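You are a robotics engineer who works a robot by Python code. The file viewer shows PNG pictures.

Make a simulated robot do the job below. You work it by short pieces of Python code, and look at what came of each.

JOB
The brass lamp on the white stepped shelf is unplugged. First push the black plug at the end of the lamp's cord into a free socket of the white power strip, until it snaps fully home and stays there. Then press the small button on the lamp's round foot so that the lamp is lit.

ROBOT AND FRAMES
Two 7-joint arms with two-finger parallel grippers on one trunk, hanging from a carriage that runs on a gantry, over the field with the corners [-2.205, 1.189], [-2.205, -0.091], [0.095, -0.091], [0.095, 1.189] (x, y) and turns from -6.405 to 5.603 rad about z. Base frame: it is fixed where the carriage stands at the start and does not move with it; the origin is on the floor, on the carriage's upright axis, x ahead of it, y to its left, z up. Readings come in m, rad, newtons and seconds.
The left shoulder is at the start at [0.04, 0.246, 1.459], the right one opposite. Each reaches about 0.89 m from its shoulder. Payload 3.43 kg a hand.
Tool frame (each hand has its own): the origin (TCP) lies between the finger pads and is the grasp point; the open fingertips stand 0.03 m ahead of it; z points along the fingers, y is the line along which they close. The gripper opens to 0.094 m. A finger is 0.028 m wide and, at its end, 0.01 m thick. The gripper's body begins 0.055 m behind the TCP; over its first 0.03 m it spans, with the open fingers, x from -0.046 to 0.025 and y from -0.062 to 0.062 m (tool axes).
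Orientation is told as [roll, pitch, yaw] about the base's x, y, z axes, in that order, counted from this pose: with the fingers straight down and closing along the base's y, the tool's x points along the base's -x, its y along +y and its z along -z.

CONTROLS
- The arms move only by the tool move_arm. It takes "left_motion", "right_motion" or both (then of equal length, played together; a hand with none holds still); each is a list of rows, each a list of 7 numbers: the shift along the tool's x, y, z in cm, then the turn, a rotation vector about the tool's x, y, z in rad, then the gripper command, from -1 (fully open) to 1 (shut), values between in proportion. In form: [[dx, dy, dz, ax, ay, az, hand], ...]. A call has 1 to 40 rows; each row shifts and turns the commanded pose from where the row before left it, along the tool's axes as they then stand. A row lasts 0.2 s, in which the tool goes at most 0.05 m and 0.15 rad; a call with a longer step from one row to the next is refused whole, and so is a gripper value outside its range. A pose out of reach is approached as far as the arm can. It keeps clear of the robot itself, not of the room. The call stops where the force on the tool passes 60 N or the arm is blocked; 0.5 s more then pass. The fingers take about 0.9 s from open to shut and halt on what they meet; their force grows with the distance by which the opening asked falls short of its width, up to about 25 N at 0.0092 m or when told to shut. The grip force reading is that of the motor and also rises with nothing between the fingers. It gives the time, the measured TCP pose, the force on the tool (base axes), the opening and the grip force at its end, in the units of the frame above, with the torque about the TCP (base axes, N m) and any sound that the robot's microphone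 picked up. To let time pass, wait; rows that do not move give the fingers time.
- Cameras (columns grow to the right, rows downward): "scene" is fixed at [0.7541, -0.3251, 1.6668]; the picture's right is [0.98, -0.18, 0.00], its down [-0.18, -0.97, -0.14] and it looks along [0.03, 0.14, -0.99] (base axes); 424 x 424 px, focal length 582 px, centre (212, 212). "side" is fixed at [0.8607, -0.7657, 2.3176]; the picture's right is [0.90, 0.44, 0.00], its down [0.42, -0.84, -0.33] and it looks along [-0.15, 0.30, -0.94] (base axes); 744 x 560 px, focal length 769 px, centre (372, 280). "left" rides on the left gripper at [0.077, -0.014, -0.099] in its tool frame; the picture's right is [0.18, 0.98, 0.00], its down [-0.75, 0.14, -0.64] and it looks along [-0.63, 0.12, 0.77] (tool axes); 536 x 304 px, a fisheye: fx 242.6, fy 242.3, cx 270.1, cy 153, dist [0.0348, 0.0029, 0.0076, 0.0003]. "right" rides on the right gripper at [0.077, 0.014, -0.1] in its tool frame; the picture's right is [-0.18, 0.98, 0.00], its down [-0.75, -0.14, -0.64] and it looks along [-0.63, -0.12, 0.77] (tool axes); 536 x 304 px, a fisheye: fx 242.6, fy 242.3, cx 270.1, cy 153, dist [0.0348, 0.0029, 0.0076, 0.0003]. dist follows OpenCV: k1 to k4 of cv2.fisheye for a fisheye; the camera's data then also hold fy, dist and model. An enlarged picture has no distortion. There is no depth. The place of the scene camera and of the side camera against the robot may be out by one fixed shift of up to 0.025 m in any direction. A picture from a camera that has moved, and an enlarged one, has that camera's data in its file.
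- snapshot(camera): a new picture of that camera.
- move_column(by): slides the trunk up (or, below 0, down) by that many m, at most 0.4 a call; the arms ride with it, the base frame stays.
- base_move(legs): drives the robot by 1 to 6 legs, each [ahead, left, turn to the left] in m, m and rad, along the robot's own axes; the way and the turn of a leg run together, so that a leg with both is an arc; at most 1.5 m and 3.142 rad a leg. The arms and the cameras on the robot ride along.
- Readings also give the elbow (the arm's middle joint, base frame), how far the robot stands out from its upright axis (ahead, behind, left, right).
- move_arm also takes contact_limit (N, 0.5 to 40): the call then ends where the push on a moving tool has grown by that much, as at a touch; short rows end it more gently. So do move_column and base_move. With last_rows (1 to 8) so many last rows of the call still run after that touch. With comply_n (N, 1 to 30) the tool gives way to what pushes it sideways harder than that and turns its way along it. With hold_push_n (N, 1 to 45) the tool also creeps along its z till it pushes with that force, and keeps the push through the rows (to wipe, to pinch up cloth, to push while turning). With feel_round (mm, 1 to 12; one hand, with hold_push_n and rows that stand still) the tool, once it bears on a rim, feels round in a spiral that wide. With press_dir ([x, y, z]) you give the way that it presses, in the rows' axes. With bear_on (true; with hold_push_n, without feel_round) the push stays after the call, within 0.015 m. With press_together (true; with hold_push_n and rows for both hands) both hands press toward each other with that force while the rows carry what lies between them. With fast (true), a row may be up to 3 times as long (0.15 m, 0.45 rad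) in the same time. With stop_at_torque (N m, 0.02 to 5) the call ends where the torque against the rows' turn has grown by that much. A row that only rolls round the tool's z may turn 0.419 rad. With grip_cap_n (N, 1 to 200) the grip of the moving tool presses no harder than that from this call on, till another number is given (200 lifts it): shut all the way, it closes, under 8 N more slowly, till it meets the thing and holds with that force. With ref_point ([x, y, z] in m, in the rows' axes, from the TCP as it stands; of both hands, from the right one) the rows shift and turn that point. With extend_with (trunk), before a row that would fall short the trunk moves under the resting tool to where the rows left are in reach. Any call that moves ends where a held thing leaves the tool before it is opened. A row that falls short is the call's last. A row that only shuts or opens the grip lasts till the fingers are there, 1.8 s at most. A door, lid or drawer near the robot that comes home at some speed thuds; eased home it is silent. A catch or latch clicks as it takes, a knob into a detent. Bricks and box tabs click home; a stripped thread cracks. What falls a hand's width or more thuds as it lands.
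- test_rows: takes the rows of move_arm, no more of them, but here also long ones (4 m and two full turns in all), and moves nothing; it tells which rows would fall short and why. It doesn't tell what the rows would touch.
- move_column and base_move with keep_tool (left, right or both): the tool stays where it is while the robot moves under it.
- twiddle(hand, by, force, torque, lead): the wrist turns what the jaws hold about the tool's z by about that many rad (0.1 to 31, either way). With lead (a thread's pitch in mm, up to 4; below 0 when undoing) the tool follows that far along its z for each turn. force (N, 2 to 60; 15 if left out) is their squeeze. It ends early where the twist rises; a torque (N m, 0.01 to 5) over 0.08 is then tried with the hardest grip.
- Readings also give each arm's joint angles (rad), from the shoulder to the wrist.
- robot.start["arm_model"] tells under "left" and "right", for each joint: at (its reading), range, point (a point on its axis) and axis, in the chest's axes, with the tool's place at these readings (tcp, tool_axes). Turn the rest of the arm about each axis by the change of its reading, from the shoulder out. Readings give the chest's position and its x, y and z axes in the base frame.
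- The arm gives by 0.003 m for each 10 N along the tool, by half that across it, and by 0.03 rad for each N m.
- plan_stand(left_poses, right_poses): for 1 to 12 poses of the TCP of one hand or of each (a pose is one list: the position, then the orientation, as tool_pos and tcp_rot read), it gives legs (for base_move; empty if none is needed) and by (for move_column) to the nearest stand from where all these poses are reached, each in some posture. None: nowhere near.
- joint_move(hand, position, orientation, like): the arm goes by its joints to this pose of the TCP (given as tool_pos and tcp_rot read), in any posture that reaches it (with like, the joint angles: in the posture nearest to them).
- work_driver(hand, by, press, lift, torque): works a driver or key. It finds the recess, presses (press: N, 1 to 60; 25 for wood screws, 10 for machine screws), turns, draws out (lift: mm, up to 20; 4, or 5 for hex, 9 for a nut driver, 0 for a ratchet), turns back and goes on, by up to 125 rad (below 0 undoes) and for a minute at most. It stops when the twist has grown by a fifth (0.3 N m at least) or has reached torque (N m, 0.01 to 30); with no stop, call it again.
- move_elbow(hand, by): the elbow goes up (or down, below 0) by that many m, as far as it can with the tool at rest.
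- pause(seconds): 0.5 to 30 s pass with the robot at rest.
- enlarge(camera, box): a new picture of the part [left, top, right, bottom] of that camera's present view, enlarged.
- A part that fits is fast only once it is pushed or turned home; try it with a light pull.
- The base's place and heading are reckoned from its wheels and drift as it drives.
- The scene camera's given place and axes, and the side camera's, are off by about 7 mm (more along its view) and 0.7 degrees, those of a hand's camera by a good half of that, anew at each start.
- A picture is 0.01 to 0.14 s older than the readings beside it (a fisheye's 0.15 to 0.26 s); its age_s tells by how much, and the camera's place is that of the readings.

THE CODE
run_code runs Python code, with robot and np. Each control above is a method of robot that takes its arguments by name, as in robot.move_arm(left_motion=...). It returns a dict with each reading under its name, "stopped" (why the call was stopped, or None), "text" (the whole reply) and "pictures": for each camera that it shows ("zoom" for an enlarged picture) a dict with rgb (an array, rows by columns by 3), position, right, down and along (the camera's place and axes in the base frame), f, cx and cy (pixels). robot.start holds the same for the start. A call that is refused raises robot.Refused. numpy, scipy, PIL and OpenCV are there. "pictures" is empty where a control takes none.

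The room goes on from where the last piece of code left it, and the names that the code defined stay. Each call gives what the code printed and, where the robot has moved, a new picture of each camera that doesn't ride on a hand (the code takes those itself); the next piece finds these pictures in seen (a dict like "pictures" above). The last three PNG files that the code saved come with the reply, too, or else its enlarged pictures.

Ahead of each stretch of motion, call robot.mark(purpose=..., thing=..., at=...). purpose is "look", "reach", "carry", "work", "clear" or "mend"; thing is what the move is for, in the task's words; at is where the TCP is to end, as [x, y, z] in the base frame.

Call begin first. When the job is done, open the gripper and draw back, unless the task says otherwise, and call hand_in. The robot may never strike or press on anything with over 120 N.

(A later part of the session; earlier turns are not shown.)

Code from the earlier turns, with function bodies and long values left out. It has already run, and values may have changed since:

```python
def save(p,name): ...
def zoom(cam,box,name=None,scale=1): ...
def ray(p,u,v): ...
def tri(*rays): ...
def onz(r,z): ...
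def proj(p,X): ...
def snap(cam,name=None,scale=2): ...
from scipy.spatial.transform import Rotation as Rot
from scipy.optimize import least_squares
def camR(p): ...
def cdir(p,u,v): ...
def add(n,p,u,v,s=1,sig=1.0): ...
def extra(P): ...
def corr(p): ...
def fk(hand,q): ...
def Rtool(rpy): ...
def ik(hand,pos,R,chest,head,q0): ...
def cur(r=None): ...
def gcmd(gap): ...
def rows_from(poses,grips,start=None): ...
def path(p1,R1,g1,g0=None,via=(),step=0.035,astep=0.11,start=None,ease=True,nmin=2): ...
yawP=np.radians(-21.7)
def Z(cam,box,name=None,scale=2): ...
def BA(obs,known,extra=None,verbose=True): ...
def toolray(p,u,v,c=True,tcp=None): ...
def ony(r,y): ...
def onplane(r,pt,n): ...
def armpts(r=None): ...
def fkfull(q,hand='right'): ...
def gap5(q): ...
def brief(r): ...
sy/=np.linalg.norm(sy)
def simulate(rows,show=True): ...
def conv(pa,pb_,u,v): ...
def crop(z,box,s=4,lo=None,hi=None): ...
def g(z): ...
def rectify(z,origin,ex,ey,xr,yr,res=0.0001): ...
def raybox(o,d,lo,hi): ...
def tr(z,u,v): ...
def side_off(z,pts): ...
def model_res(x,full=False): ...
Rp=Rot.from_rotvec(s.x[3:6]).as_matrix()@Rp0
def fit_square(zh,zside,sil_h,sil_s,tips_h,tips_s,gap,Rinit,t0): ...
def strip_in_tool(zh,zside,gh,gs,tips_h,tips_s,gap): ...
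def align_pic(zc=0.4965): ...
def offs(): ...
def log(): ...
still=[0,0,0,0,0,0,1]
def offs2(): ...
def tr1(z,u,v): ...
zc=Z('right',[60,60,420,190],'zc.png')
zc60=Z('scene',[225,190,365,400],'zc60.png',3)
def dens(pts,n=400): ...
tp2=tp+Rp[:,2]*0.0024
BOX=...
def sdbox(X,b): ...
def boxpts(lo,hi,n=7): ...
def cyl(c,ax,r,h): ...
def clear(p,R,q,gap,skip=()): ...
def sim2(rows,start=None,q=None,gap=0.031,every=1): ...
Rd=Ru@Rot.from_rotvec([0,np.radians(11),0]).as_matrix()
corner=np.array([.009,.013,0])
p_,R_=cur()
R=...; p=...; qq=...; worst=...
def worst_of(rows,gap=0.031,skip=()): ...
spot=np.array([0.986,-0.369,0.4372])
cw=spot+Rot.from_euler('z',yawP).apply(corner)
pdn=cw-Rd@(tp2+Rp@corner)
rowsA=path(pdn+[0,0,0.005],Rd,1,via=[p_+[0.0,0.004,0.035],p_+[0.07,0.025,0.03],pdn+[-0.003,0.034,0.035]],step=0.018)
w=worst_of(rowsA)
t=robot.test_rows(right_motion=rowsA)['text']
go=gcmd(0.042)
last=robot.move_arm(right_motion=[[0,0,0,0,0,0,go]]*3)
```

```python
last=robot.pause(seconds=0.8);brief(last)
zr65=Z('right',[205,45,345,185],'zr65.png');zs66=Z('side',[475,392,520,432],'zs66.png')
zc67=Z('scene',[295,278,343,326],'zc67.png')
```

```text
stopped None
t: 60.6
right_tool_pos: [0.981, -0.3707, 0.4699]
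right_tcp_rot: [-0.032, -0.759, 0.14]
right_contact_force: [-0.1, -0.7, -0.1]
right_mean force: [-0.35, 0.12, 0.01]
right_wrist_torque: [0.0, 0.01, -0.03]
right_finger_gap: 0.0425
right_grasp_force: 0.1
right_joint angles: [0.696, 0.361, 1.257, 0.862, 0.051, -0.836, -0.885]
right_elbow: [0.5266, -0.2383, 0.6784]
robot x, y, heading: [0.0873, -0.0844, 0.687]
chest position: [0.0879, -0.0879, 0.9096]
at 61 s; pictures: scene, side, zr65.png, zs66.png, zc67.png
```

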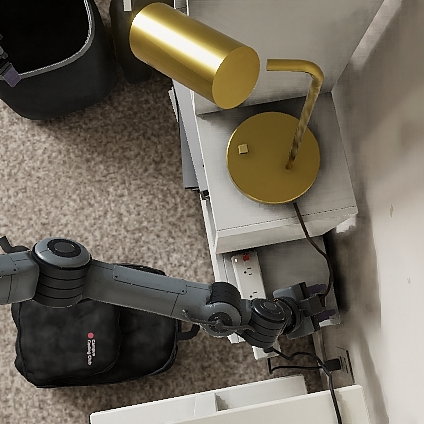

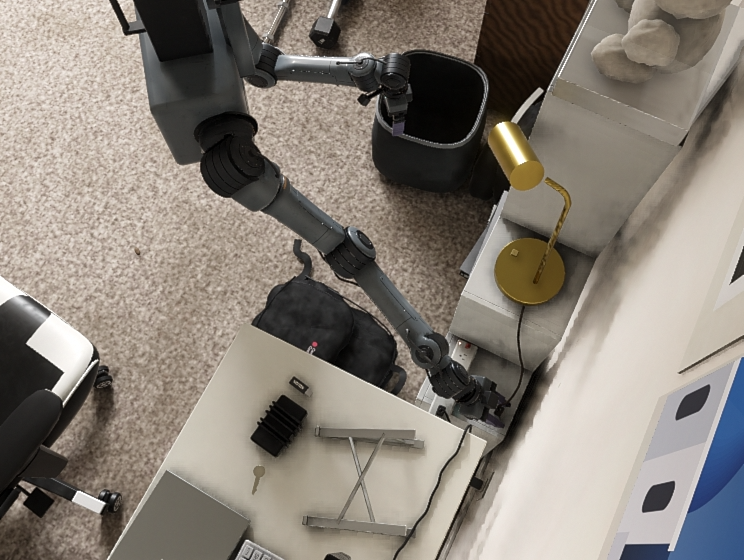

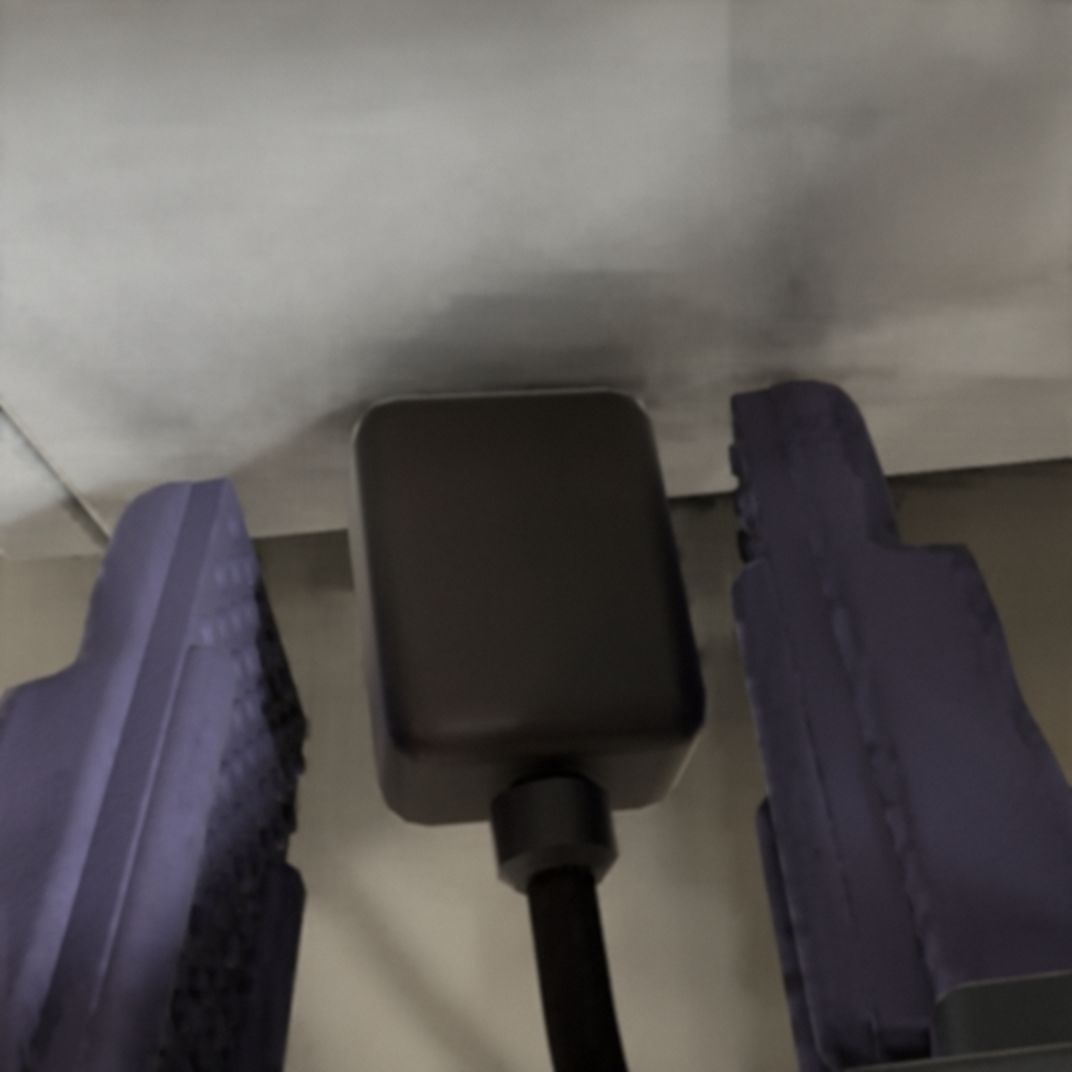

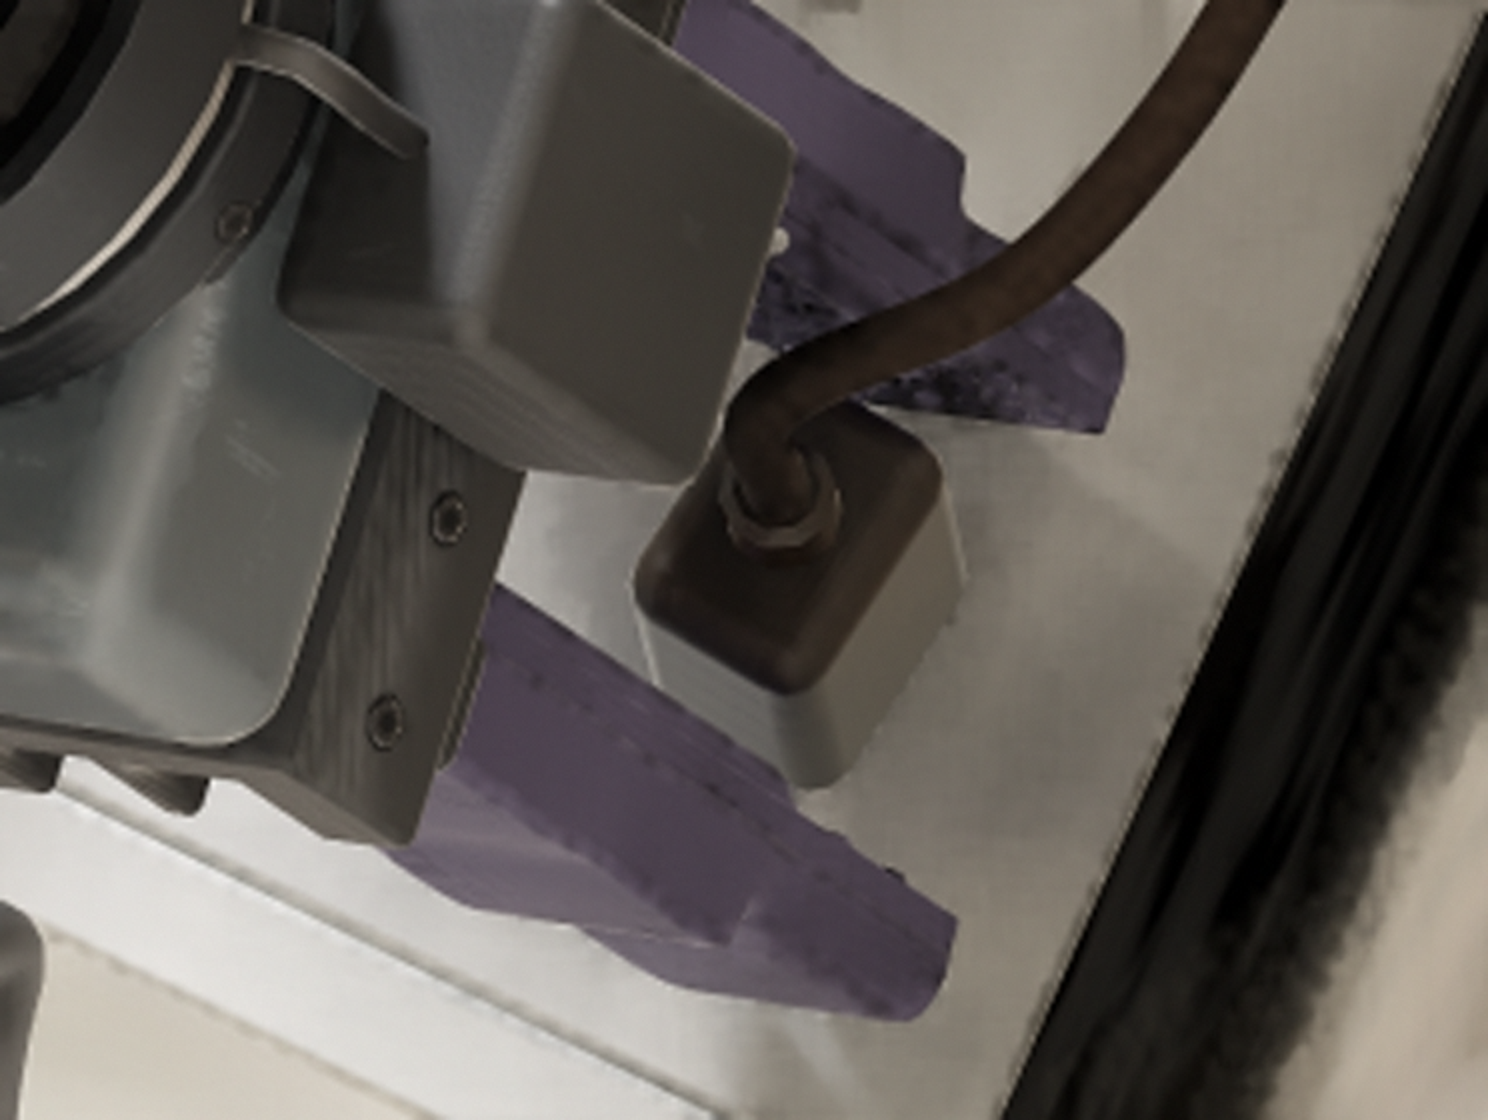

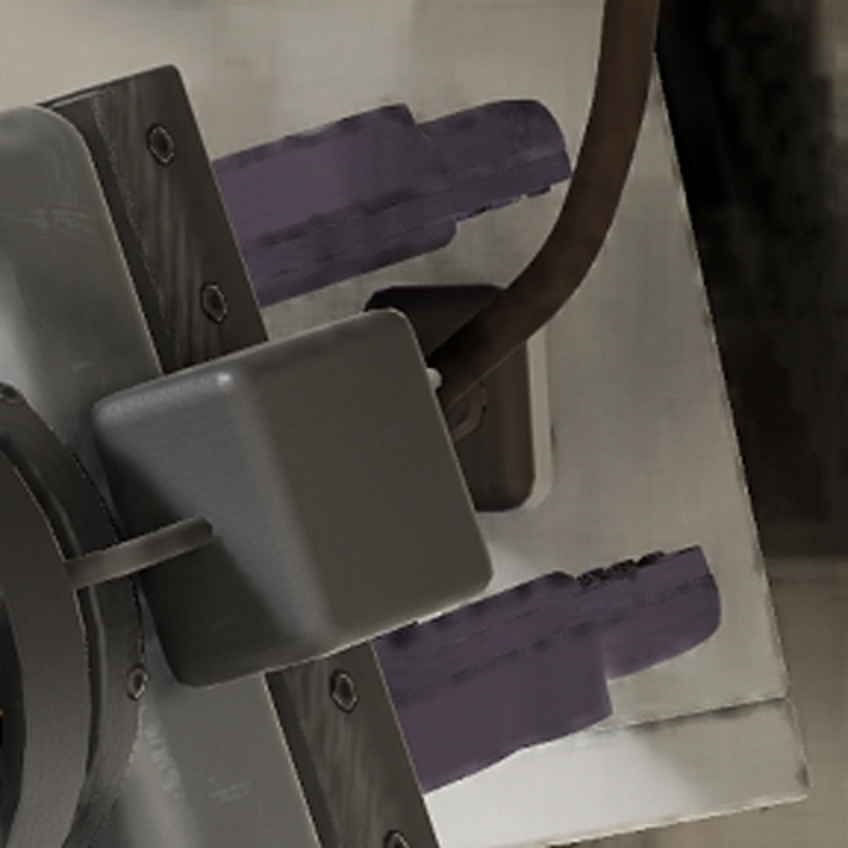

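```python
HX,HY,HH,RR=0.0092,0.013,0.034,0.0035
def fit_plug(views,gap,t0,R0w,prior=None):
    # views: (picture, silhouette points, fingertip corners(+y,-y), tip x)
    h=gap/2+0.001;p_,R_=views[0][0]['tcp'];rs=[]
    for z,S,tips,tx in views:
        of,e=side_off(z,[(tips[0],(tx,h,0.0296)),(tips[1],(tx,-h,0.0296))])
        for uv in S: o,d=tr(z,*uv);rs.append((o+of,d))
    lo=np.array([-HX+RR,-HY+RR,RR]);hi=np.array([HX-RR,HY-RR,HH-RR]);R0=R_.T@R0w
    def f(x):
        R=Rot.from_rotvec(x[3:]).as_matrix()@R0
        return [(raybox(R.T@(o-x[:3]),R.T@d,lo,hi)-RR)/0.0002 for o,d in rs]+list(x[3:]/0.3)
    s=least_squares(f,np.r_[t0,0,0,0],x_scale=[.001]*3+[.03]*3)
    R=Rot.from_rotvec(s.x[3:]).as_matrix()@R0;print(np.round(s.fun,1),'sd',np.sqrt(np.diag(np.linalg.inv(s.jac.T@s.jac))))
    print('tool',s.x[:3],'world',p_+R_@s.x[:3],np.degrees(Rot.from_matrix(R_@R).as_euler('xyz')))
    return s.x[:3],R
t3,R3p=fit_plug([(zr65,[(420,395),(590,389),(350,470),(381,780),(450,825),(630,809),(660,450),(700,670),(690,765)],[(731,397),(229,479)],0.0138),
  (zs66,[(675,520),(890,428),(955,530),(935,650),(875,740),(645,650)],[(1103,434),(958,919)],-0.0139),
  (zc67,[(420,286),(480,286),(550,380),(551,470),(495,511)],[(571,177),(701,546)],-0.0139)],0.0425,[0.017,0,0.028],Rot.from_euler('xyz',[0,-0.27,-0.17]).as_matrix())
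p_,R_=cur();Wp=R_@R3p;bp=p_+R_@t3
for X in [(-.009,.013,0),(-.009,-.013,0),(.00085,.0063,-.003),(.00085,-.0063,-.003),(.0072,0,-.003)]: print(X,bp+Wp@X)
h=0.0425/2+0.001
of,_=side_off(zc67,[((571,177),(-0.0139,h,0.0296)),((701,546),(-0.0139,-h,0.0296))]);oh_,_=side_off(zr65,[((731,397),(0.0138,h,0.0295)),((229,479),(0.0138,-h,0.0295))])
o,d1=tr(zc67,580,722);_,d2=tr(zc67,789,696);nrm=np.cross(d1,d2)
for uv in [(2,410),(60,482),(100,535)]:
    o2,d=tr(zr65,*uv);print('seam',p_+R_@onplane((o2+oh_,d),o+of,nrm))
```

```text
[ 1.   0.4  0.3  0.3  0.6  0.5  1.3 -1.4  1.6 -0.6 -1.5 -2.1  0.5  0.5
  0.7  0.8  0.1  1.4 -0.6 -1.9 -0.   0.   0. ] sd [0.0001 0.0002 0.0001 0.0103 0.0087 0.0113]
tool [0.0116 0.0009 0.0331] world [ 0.9953 -0.3689  0.4379] [  0.0543 -14.9871  -9.9589]
(-0.009, 0.013, 0) [ 0.989  -0.3546  0.4356]
(-0.009, -0.013, 0) [ 0.9845 -0.3802  0.4356]
(0.00085, 0.0063, -0.003) [ 0.9979 -0.3629  0.4352]
(0.00085, -0.0063, -0.003) [ 0.9958 -0.3754  0.4352]
(0.0072, 0, -0.003) [ 1.0029 -0.3702  0.4369]
seam [ 0.9699 -0.4054  0.4404]
seam [ 0.9926 -0.4071  0.4383]
seam [ 1.0132 -0.4086  0.4368]
at 61 s; pictures: none, as the robot has not moved
```

```python
A=[(213,740),(220,800),(222,860),(211,903),(185,925),(155,900),(138,850),(128,790)]
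B=dens([(470,944),(495,960),(540,988),(590,1018),(612,1022),(622,1010)]);rB=[ray(corr(zc60),u/3,v/3) for u,v in B];NC=[]
for u,v in A:
    r=ray(corr(zc),u/2,v/2);ts=[tri(r,q) for q in rB];k=int(np.argmin([t[1][0] for t in ts]));NC.append(ts[k][0]);print(k,ts[k][0],round(ts[k][1][0],4))
BOX.pop('nbrcord');NC=np.array(NC)
pl=np.vstack([[0.8612,-0.434,0.50],NC[:6]])
for i in range(len(pl)-1):
    for j in range(2):
        a_=pl[i]+(pl[i+1]-pl[i])*j/2;b_=pl[i]+(pl[i+1]-pl[i])*(j+1)/2;r=0.0047 if i==0 else 0.0025
        BOX['cord%d%d'%(i,j)]=(np.minimum(a_,b_)-r,np.maximum(a_,b_)+r)
seat2=np.array([0.8568,-0.3336,0.4655]);seat3=seat2-0.0504*sy;seat1=seat2+0.0504*sy;Ws=Rot.from_euler('z',0.04).as_matrix()
qn=np.array(last['right_joint angles']);chp=np.array(last['chest position'])
for psi in (0,18,24,30):
  for tl in (33,37):
    Rrel=Rtool([0,-np.radians(tl),np.radians(psi)]);av=np.array([np.cos(np.radians(psi)),np.sin(np.radians(psi)),0])
    prel=np.array([0,0,0.016])-0.004*av-Rrel@[0.014,0,0.03];gp=0.026*av[0]+0.018*av[1]
    print('psi',psi,'tilt',tl)
    for nm,W_,o in(('here',Wp,bp),('s3',Ws,seat3),('s1',Ws,seat1)):
        p=o+W_@prel;R=W_@Rrel;q,e,pts=ik('right',p,R,chp,0.687,qn);print('   ',nm,round(e,3),clear(p,R,q,gp)[:3])
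```

```text
43 [ 0.8652 -0.4366  0.5099] 0.0
68 [ 0.8666 -0.4379  0.5227] 0.0
109 [ 0.8695 -0.4405  0.5362] 0.0
174 [ 0.8751 -0.4455  0.5466] 0.0
275 [ 0.8847 -0.454   0.5533] 0.0
315 [ 0.8892 -0.459   0.547 ] 0.0008
315 [ 0.8905 -0.4604  0.5348] 0.0009
315 [ 0.8924 -0.4613  0.521 ] 0.0002
psi 0 tilt 33
    here 0.0 [('cam-strip', 9), ('j5-riser', 11), ('fing-step', 15)]
    s3 0.0 [('fing-nbr', 10), ('fing-cord00', 15), ('fing-strip', 16)]
    s1 0.0 [('body-riser', -4), ('fing-switch', 1), ('fing-strip', 16)]
psi 0 tilt 37
    here 0.0 [('cam-strip', -2), ('fing-step', 15), ('j5-riser', 17)]
    s3 0.0 [('fing-nbr', 10), ('fing-cord00', 16), ('fing-strip', 16)]
    s1 0.0 [('body-riser', -3), ('fing-switch', 1), ('fing-strip', 16)]
psi 18 tilt 33
    here 0.0 [('cam-strip', 9), ('body-cord30', 10), ('body-cord31', 11)]
    s3 0.0 [('fing-nbr', 2), ('fing-cord00', 10), ('fing-cord01', 11)]
    s1 0.0 [('fing-switch', 5), ('body-riser', 5), ('fing-strip', 16)]
psi 18 tilt 37
    here 0.0 [('cam-strip', -1), ('body-cord21', 6), ('body-cord30', 7)]
    s3 0.0 [('fing-nbr', 1), ('fing-cord00', 10), ('fing-cord01', 11)]
    s1 0.0 [('fing-switch', 5), ('body-riser', 8), ('fing-strip', 16)]
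psi 24 tilt 33
    here 0.0 [('body-cord40', 6), ('body-cord41', 9), ('body-cord31', 9)]
    s3 0.0 [('fing-nbr', 2), ('fing-cord00', 7), ('fing-cord01', 9)]
    s1 0.0 [('fing-switch', 6), ('body-riser', 9), ('fing-strip', 16)]
psi 24 tilt 37
    here 0.0 [('cam-strip', 0), ('body-cord31', 4), ('body-cord40', 5)]
    s3 0.0 [('fing-nbr', 1), ('fing-cord00', 7), ('fing-cord01', 9)]
    s1 0.0 [('fing-switch', 7), ('body-riser', 12), ('fing-strip', 16)]
psi 30 tilt 33
    here 0.0 [('cam-nbr', 7), ('body-cord50', 8), ('body-cord41', 8)]
    s3 0.0 [('fing-nbr', 2), ('fing-cord00', 6), ('fing-cord01', 7)]
    s1 0.0 [('fing-switch', 7), ('body-riser', 14), ('fing-strip', 16)]
psi 30 tilt 37
    here 0.0 [('cam-strip', 1), ('body-cord51', 5), ('body-cord41', 5)]
    s3 0.0 [('fing-nbr', 1), ('fing-cord00', 5), ('fing-cord01', 7)]
    s1 0.0 [('fing-switch', 8), ('fing-strip', 16), ('fing-riser', 16)]
at 61 s; pictures: none, as the robot has not moved
```

```python
psi=np.radians(23);Rrel=Rtool([0,-np.radians(33),psi]);av=np.array([np.cos(psi),np.sin(psi),0])
prel=np.array([0,0,0.018])-0.002*av-Rrel@[0.014,0,0.03]
pg2=bp+Wp@prel;Rg2=Wp@Rrel
rows=path(pg2,Rg2,gcmd(0.039),gcmd(0.042),step=0.008,astep=0.06);print(worst_of(rows,skip=('fing-step',)))
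robot.mark(purpose='mend',thing='black plug (grip it higher)',at=[float(x) for x in pg2])
last=robot.move_arm(right_motion=rows+[[0,0,0,0,0,0,gcmd(0.039)]]);brief(last);print(pg2)
zr68=Z('right',[205,25,345,165],'zr68.png');zs69=Z('side',[475,392,520,432],'zs69.png',1)
p_,R_=cur();print('plug in tool',R_.T@(bp+Wp@[0,0,.026]-p_))
```

```text
('cam-strip', 8)
stopped None
t: 61.6
right_tool_pos: [0.9748, -0.3686, 0.4867]
right_tcp_rot: [-0.144, -0.812, 0.318]
right_contact_force: [-0.2, 0.5, -0.1]
right_wrist_torque: [-0.01, -0.01, 0.01]
right_finger_gap: 0.0394
right_grasp_force: 0.2
right_joint angles: [0.663, 0.314, 1.276, 0.977, -0.059, -0.871, -0.929]
right_elbow: [0.5118, -0.2296, 0.6719]
robot x, y, heading: [0.0873, -0.0844, 0.687]
chest position: [0.0879, -0.088, 0.9096]
[ 0.9761 -0.3682  0.4854]
plug in tool [0.0079 0.0003 0.0263]
at 62 s; pictures: scene, side, zr68.png, zs69.png
```

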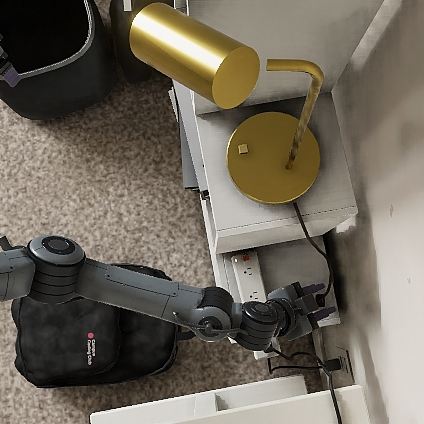

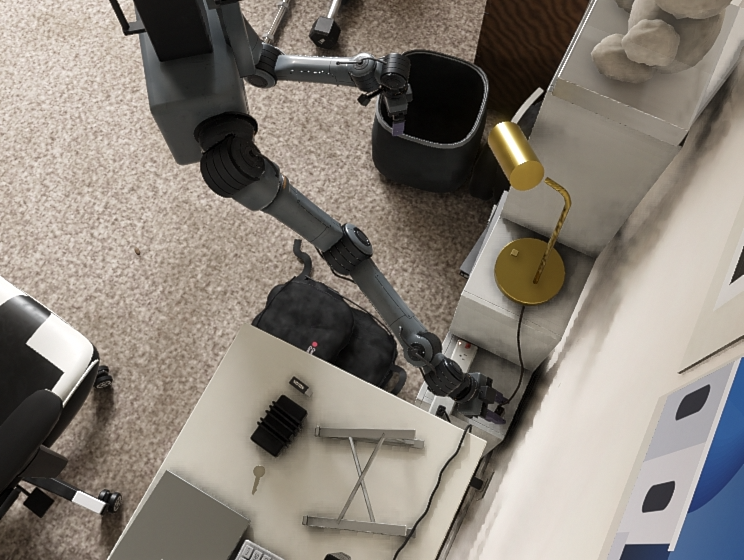

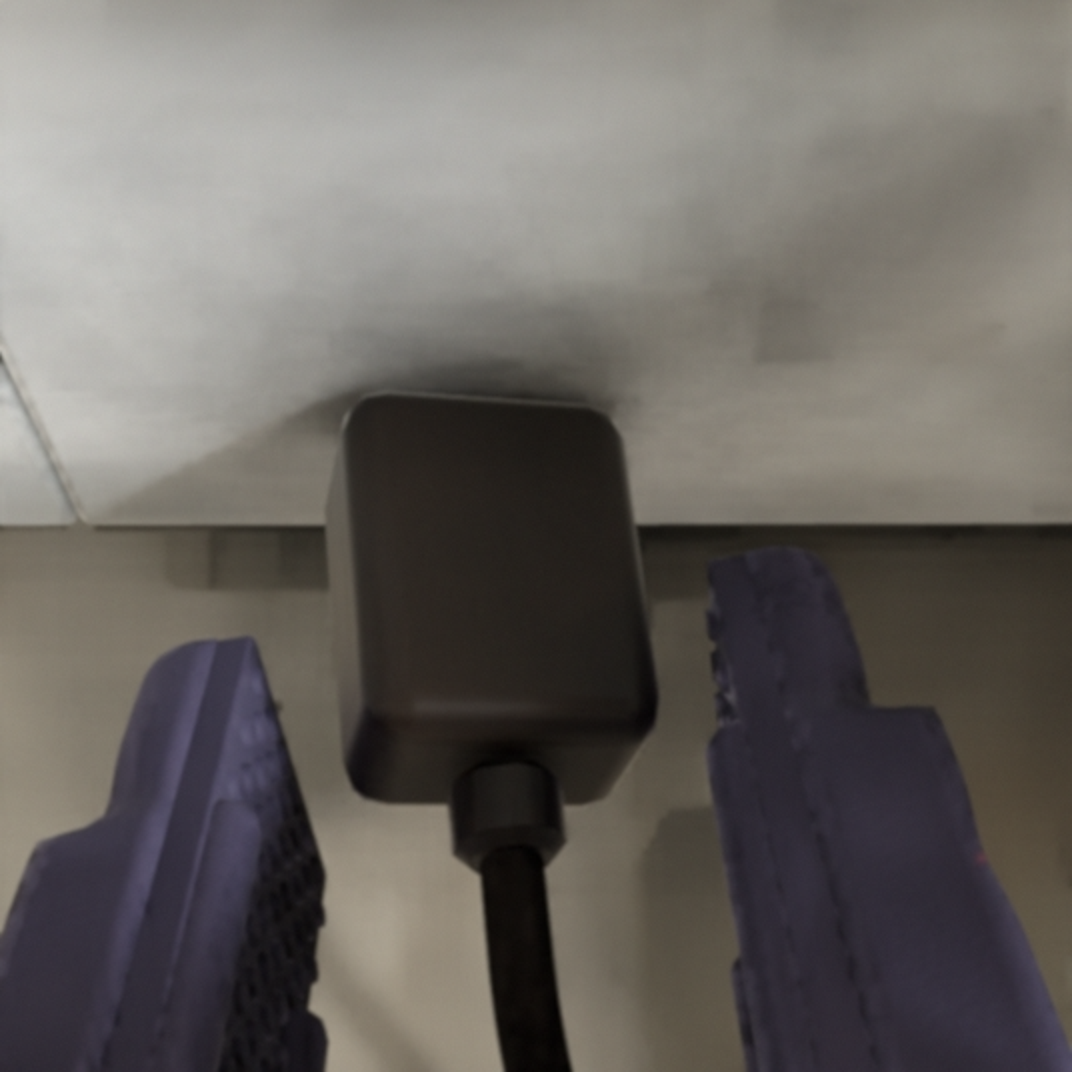

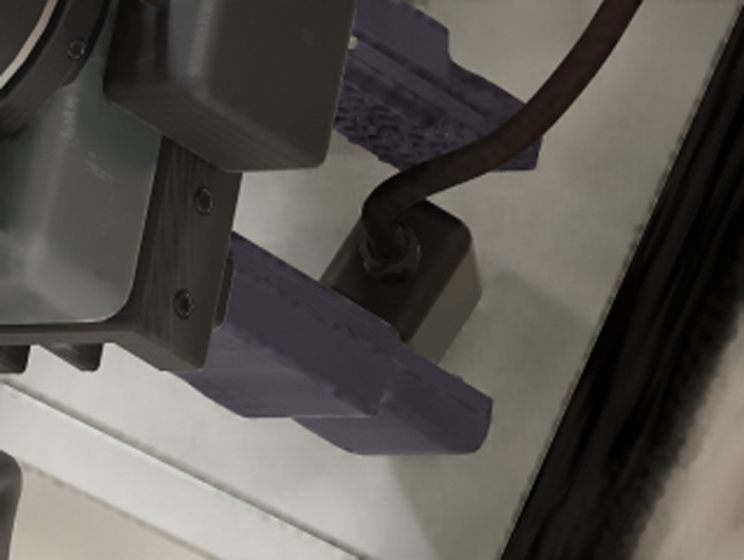

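```python
last=robot.move_arm(right_motion=[[0,0.05,0.19,0,0,0,gcmd(0.036)],[0,0,0,0,0,0,1],[0,0,0,0,0,0,1]]);brief(last)
zr70=Z('right',[205,25,345,165],'zr70.png');zs71=Z('side',[475,392,520,432],'zs71.png');zc72=Z('scene',[295,278,343,326],'zc72.png')
```

```text
stopped None
t: 62.5
right_tool_pos: [0.976, -0.3674, 0.4848]
right_tcp_rot: [-0.143, -0.811, 0.318]
right_contact_force: [-0.1, -0.6, 0.1]
right_mean force: [-0.09, -0.04, 0.01]
right_wrist_torque: [-0.01, -0.02, 0.0]
right_finger_gap: 0.0299
right_grasp_force: 24.5
right_joint angles: [0.665, 0.318, 1.276, 0.967, -0.059, -0.866, -0.929]
right_elbow: [0.5171, -0.2316, 0.6685]
robot x, y, heading: [0.0873, -0.0844, 0.687]
chest position: [0.0879, -0.0879, 0.9096]
at 63 s; pictures: scene, side, zr70.png, zs71.png, zc72.png
```

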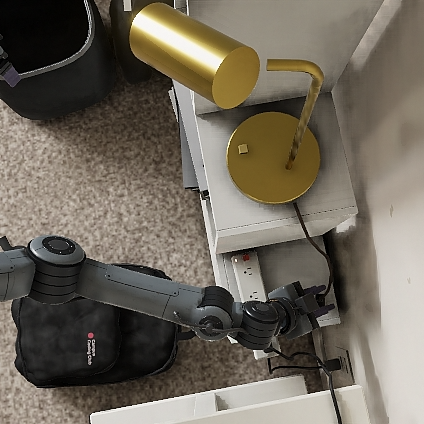

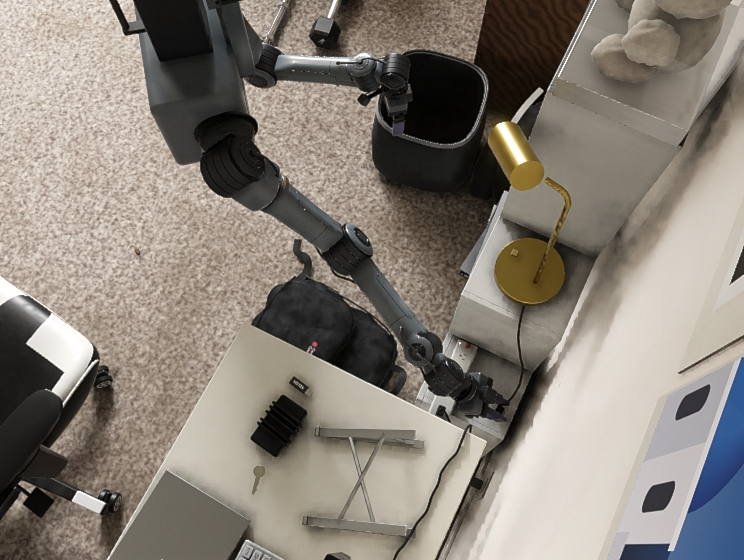

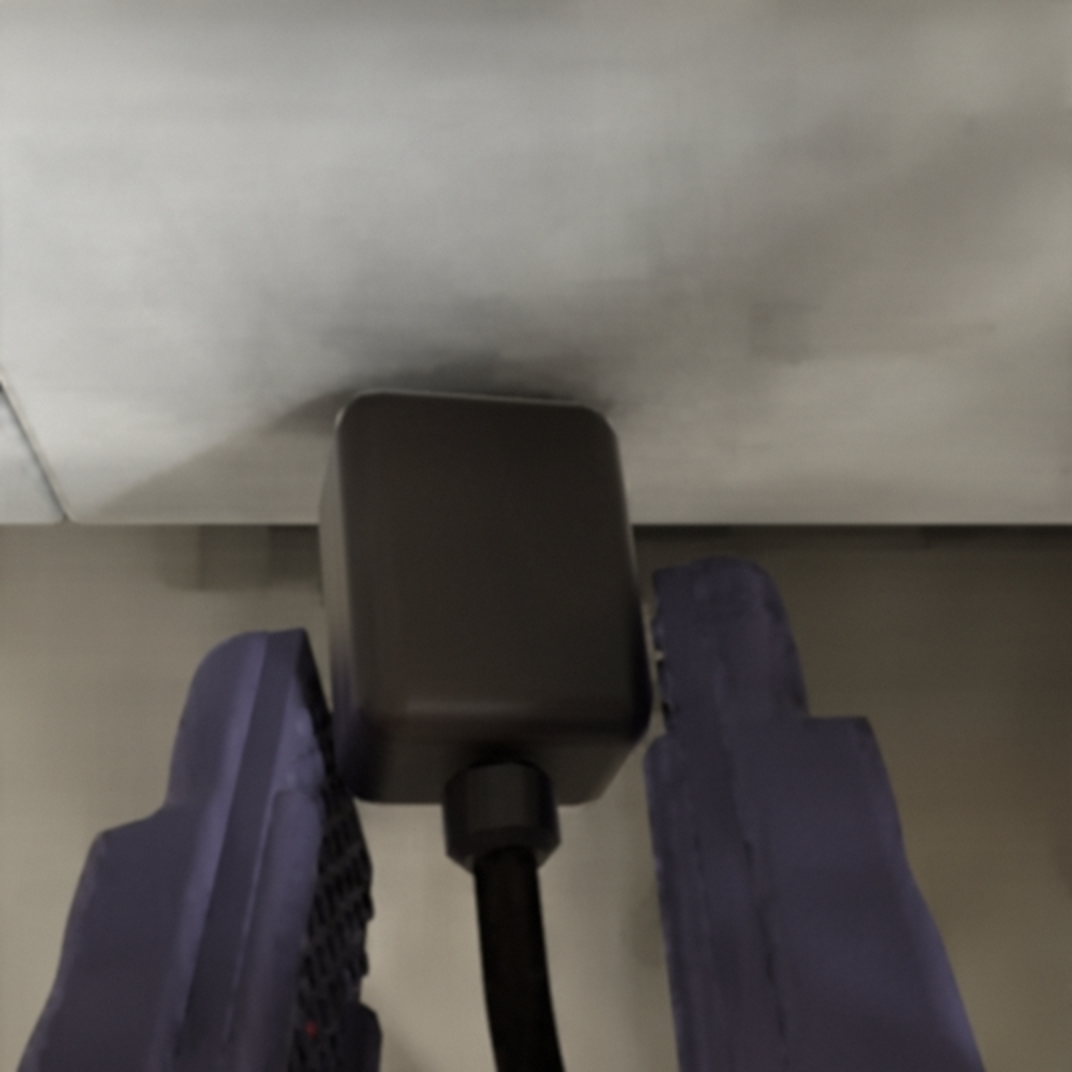

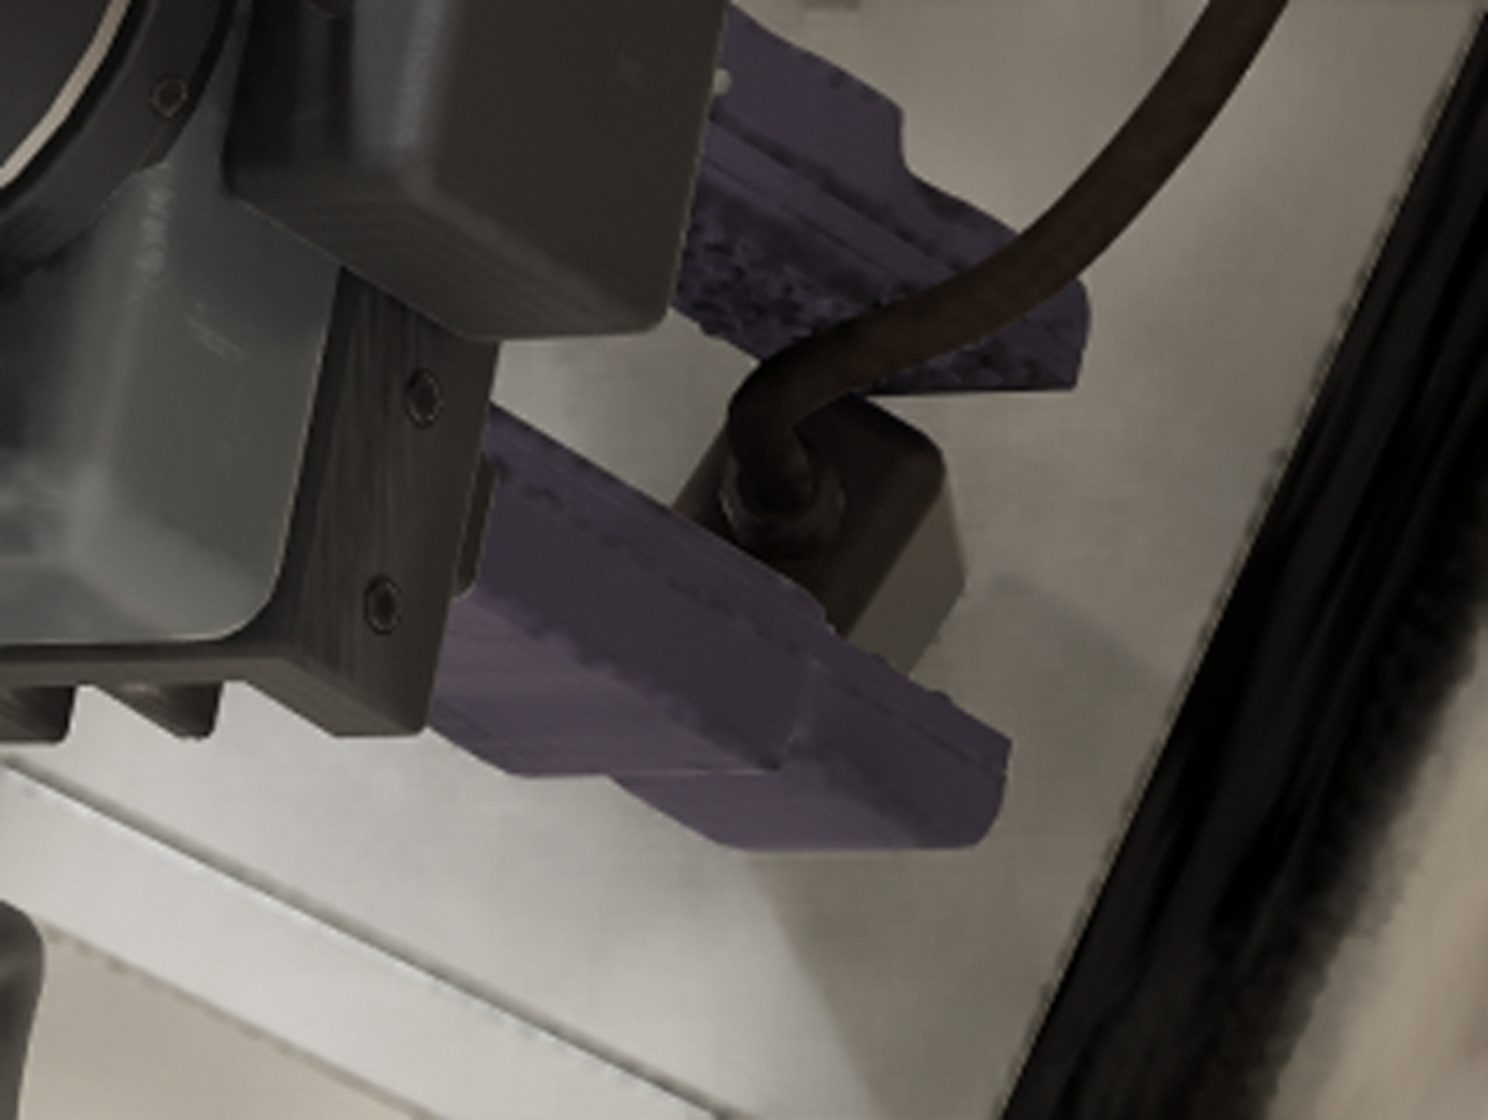

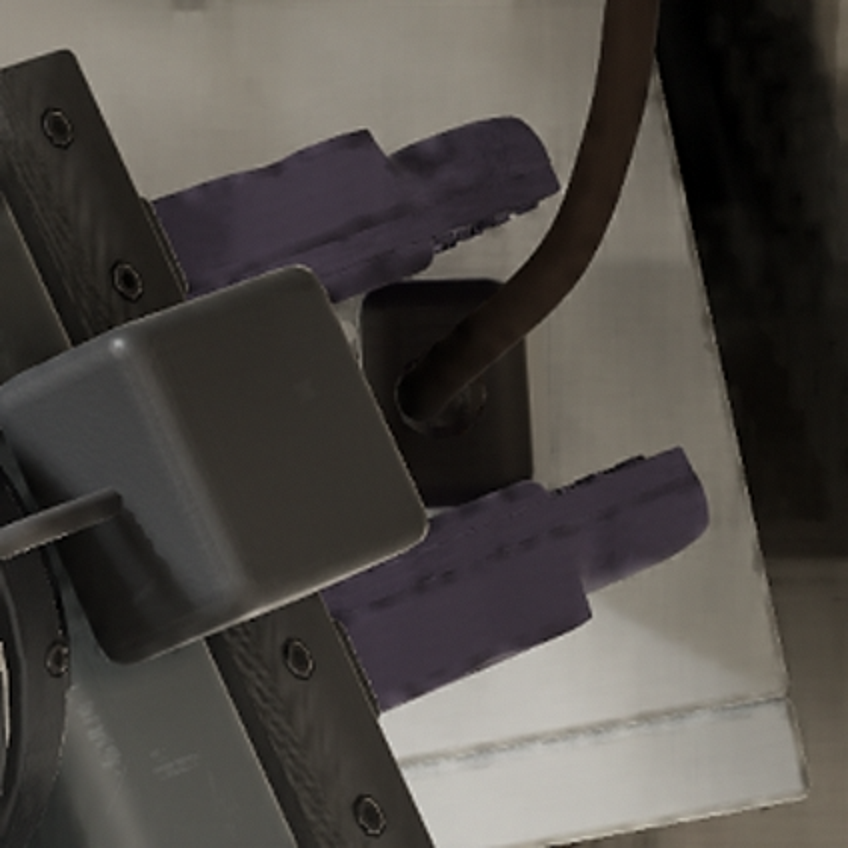

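```python
t4,R4p=fit_plug([(zr70,[(400,391),(570,401),(322,510),(335,720),(400,804),(575,806),(625,480),(648,660),(630,762)],[(653,571),(303,628)],0.0138),
  (zs71,[(700,470),(895,418),(958,540),(940,635)],[(1077,389),(1013,742)],-0.0139),
  (zc72,[(420,280),(480,280),(362,330)],[(560,189),(681,447)],-0.0139)],0.0299,cur()[1].T@(bp-cur()[0]),Wp)
print('axis in tool',R4p[:,2])
Rk=Ws@R4p.T;pb=t4.copy();p_,R_=cur()
h3=seat3+[0,0,0.009]-Rk@t4
rows=path(h3,Rk,1,via=[p_+[-0.005,0.004,0.07],h3+[0.05,0.045,0.015],h3+[0.0,0.012,0.016]],step=0.017)
p,R=cur()
for r in rows:
    p=p+R@np.array(r[:3])/100;R=R@Rot.from_rotvec(r[3:6]).as_matrix();print((p+R@t4).round(3),end=' ')
w=worst_of(rows,0.030);t=robot.test_rows(right_motion=rows)['text'];print(w,t)
if w[1]>=4 and t.startswith('every'):
    robot.mark(purpose='carry',thing='black plug',at=[float(x) for x in h3])
    last=robot.move_arm(right_motion=rows+[still]);brief(last);print(h3)
    zr73=Z('right',[130,20,345,165],'zr73.png');zs74=Z('side',[425,365,480,420],'zs74.png');zc75=Z('scene',[228,290,298,360],'zc75.png')
else: sim2(rows)
```

```text
[ 0.1  0.8 -1.2  0.3  0.2  0.7  0.3 -0.7  0.6  0.1 -0.3 -2.3  1.9  1.
  0.  -0.1 -0.   0.  -0. ] sd [0.0002 0.0002 0.0002 0.0116 0.0089 0.013 ]
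tool [0.0222 0.0003 0.0449] world [ 0.994  -0.3679  0.4381] [  0.2569 -14.6974  -9.6141]
axis in tool [-0.5453 -0.005  -0.8382]
[ 0.992 -0.367  0.448] [ 0.986 -0.365  0.462] [ 0.975 -0.362  0.475] [ 0.957 -0.359  0.485] [ 0.936 -0.357  0.489] [ 0.914 -0.359  0.49 ] [ 0.893 -0.363  0.489] [ 0.876 -0.369  0.486] [ 0.864 -0.377  0.481] [ 0.859 -0.384  0.475] ('fing-nbr', 9) every row is in reach
stopped None
t: 65.1
right_tool_pos: [0.853, -0.388, 0.5238]
right_tcp_rot: [-0.004, -0.584, 0.44]
right_contact_force: [-0.3, -0.3, -1.5]
right_wrist_torque: [0.01, 0.03, -0.03]
right_finger_gap: 0.0299
right_grasp_force: 25.4
right_joint angles: [0.571, 0.192, 1.351, 1.459, -0.147, -1.511, -0.995]
right_elbow: [0.4737, -0.2085, 0.639]
robot x, y, heading: [0.0873, -0.0844, 0.687]
chest position: [0.0879, -0.0877, 0.9096]
[ 0.8536 -0.3865  0.5242]
at 65 s; pictures: scene, side, zr73.png, zs74.png, zc75.png
```

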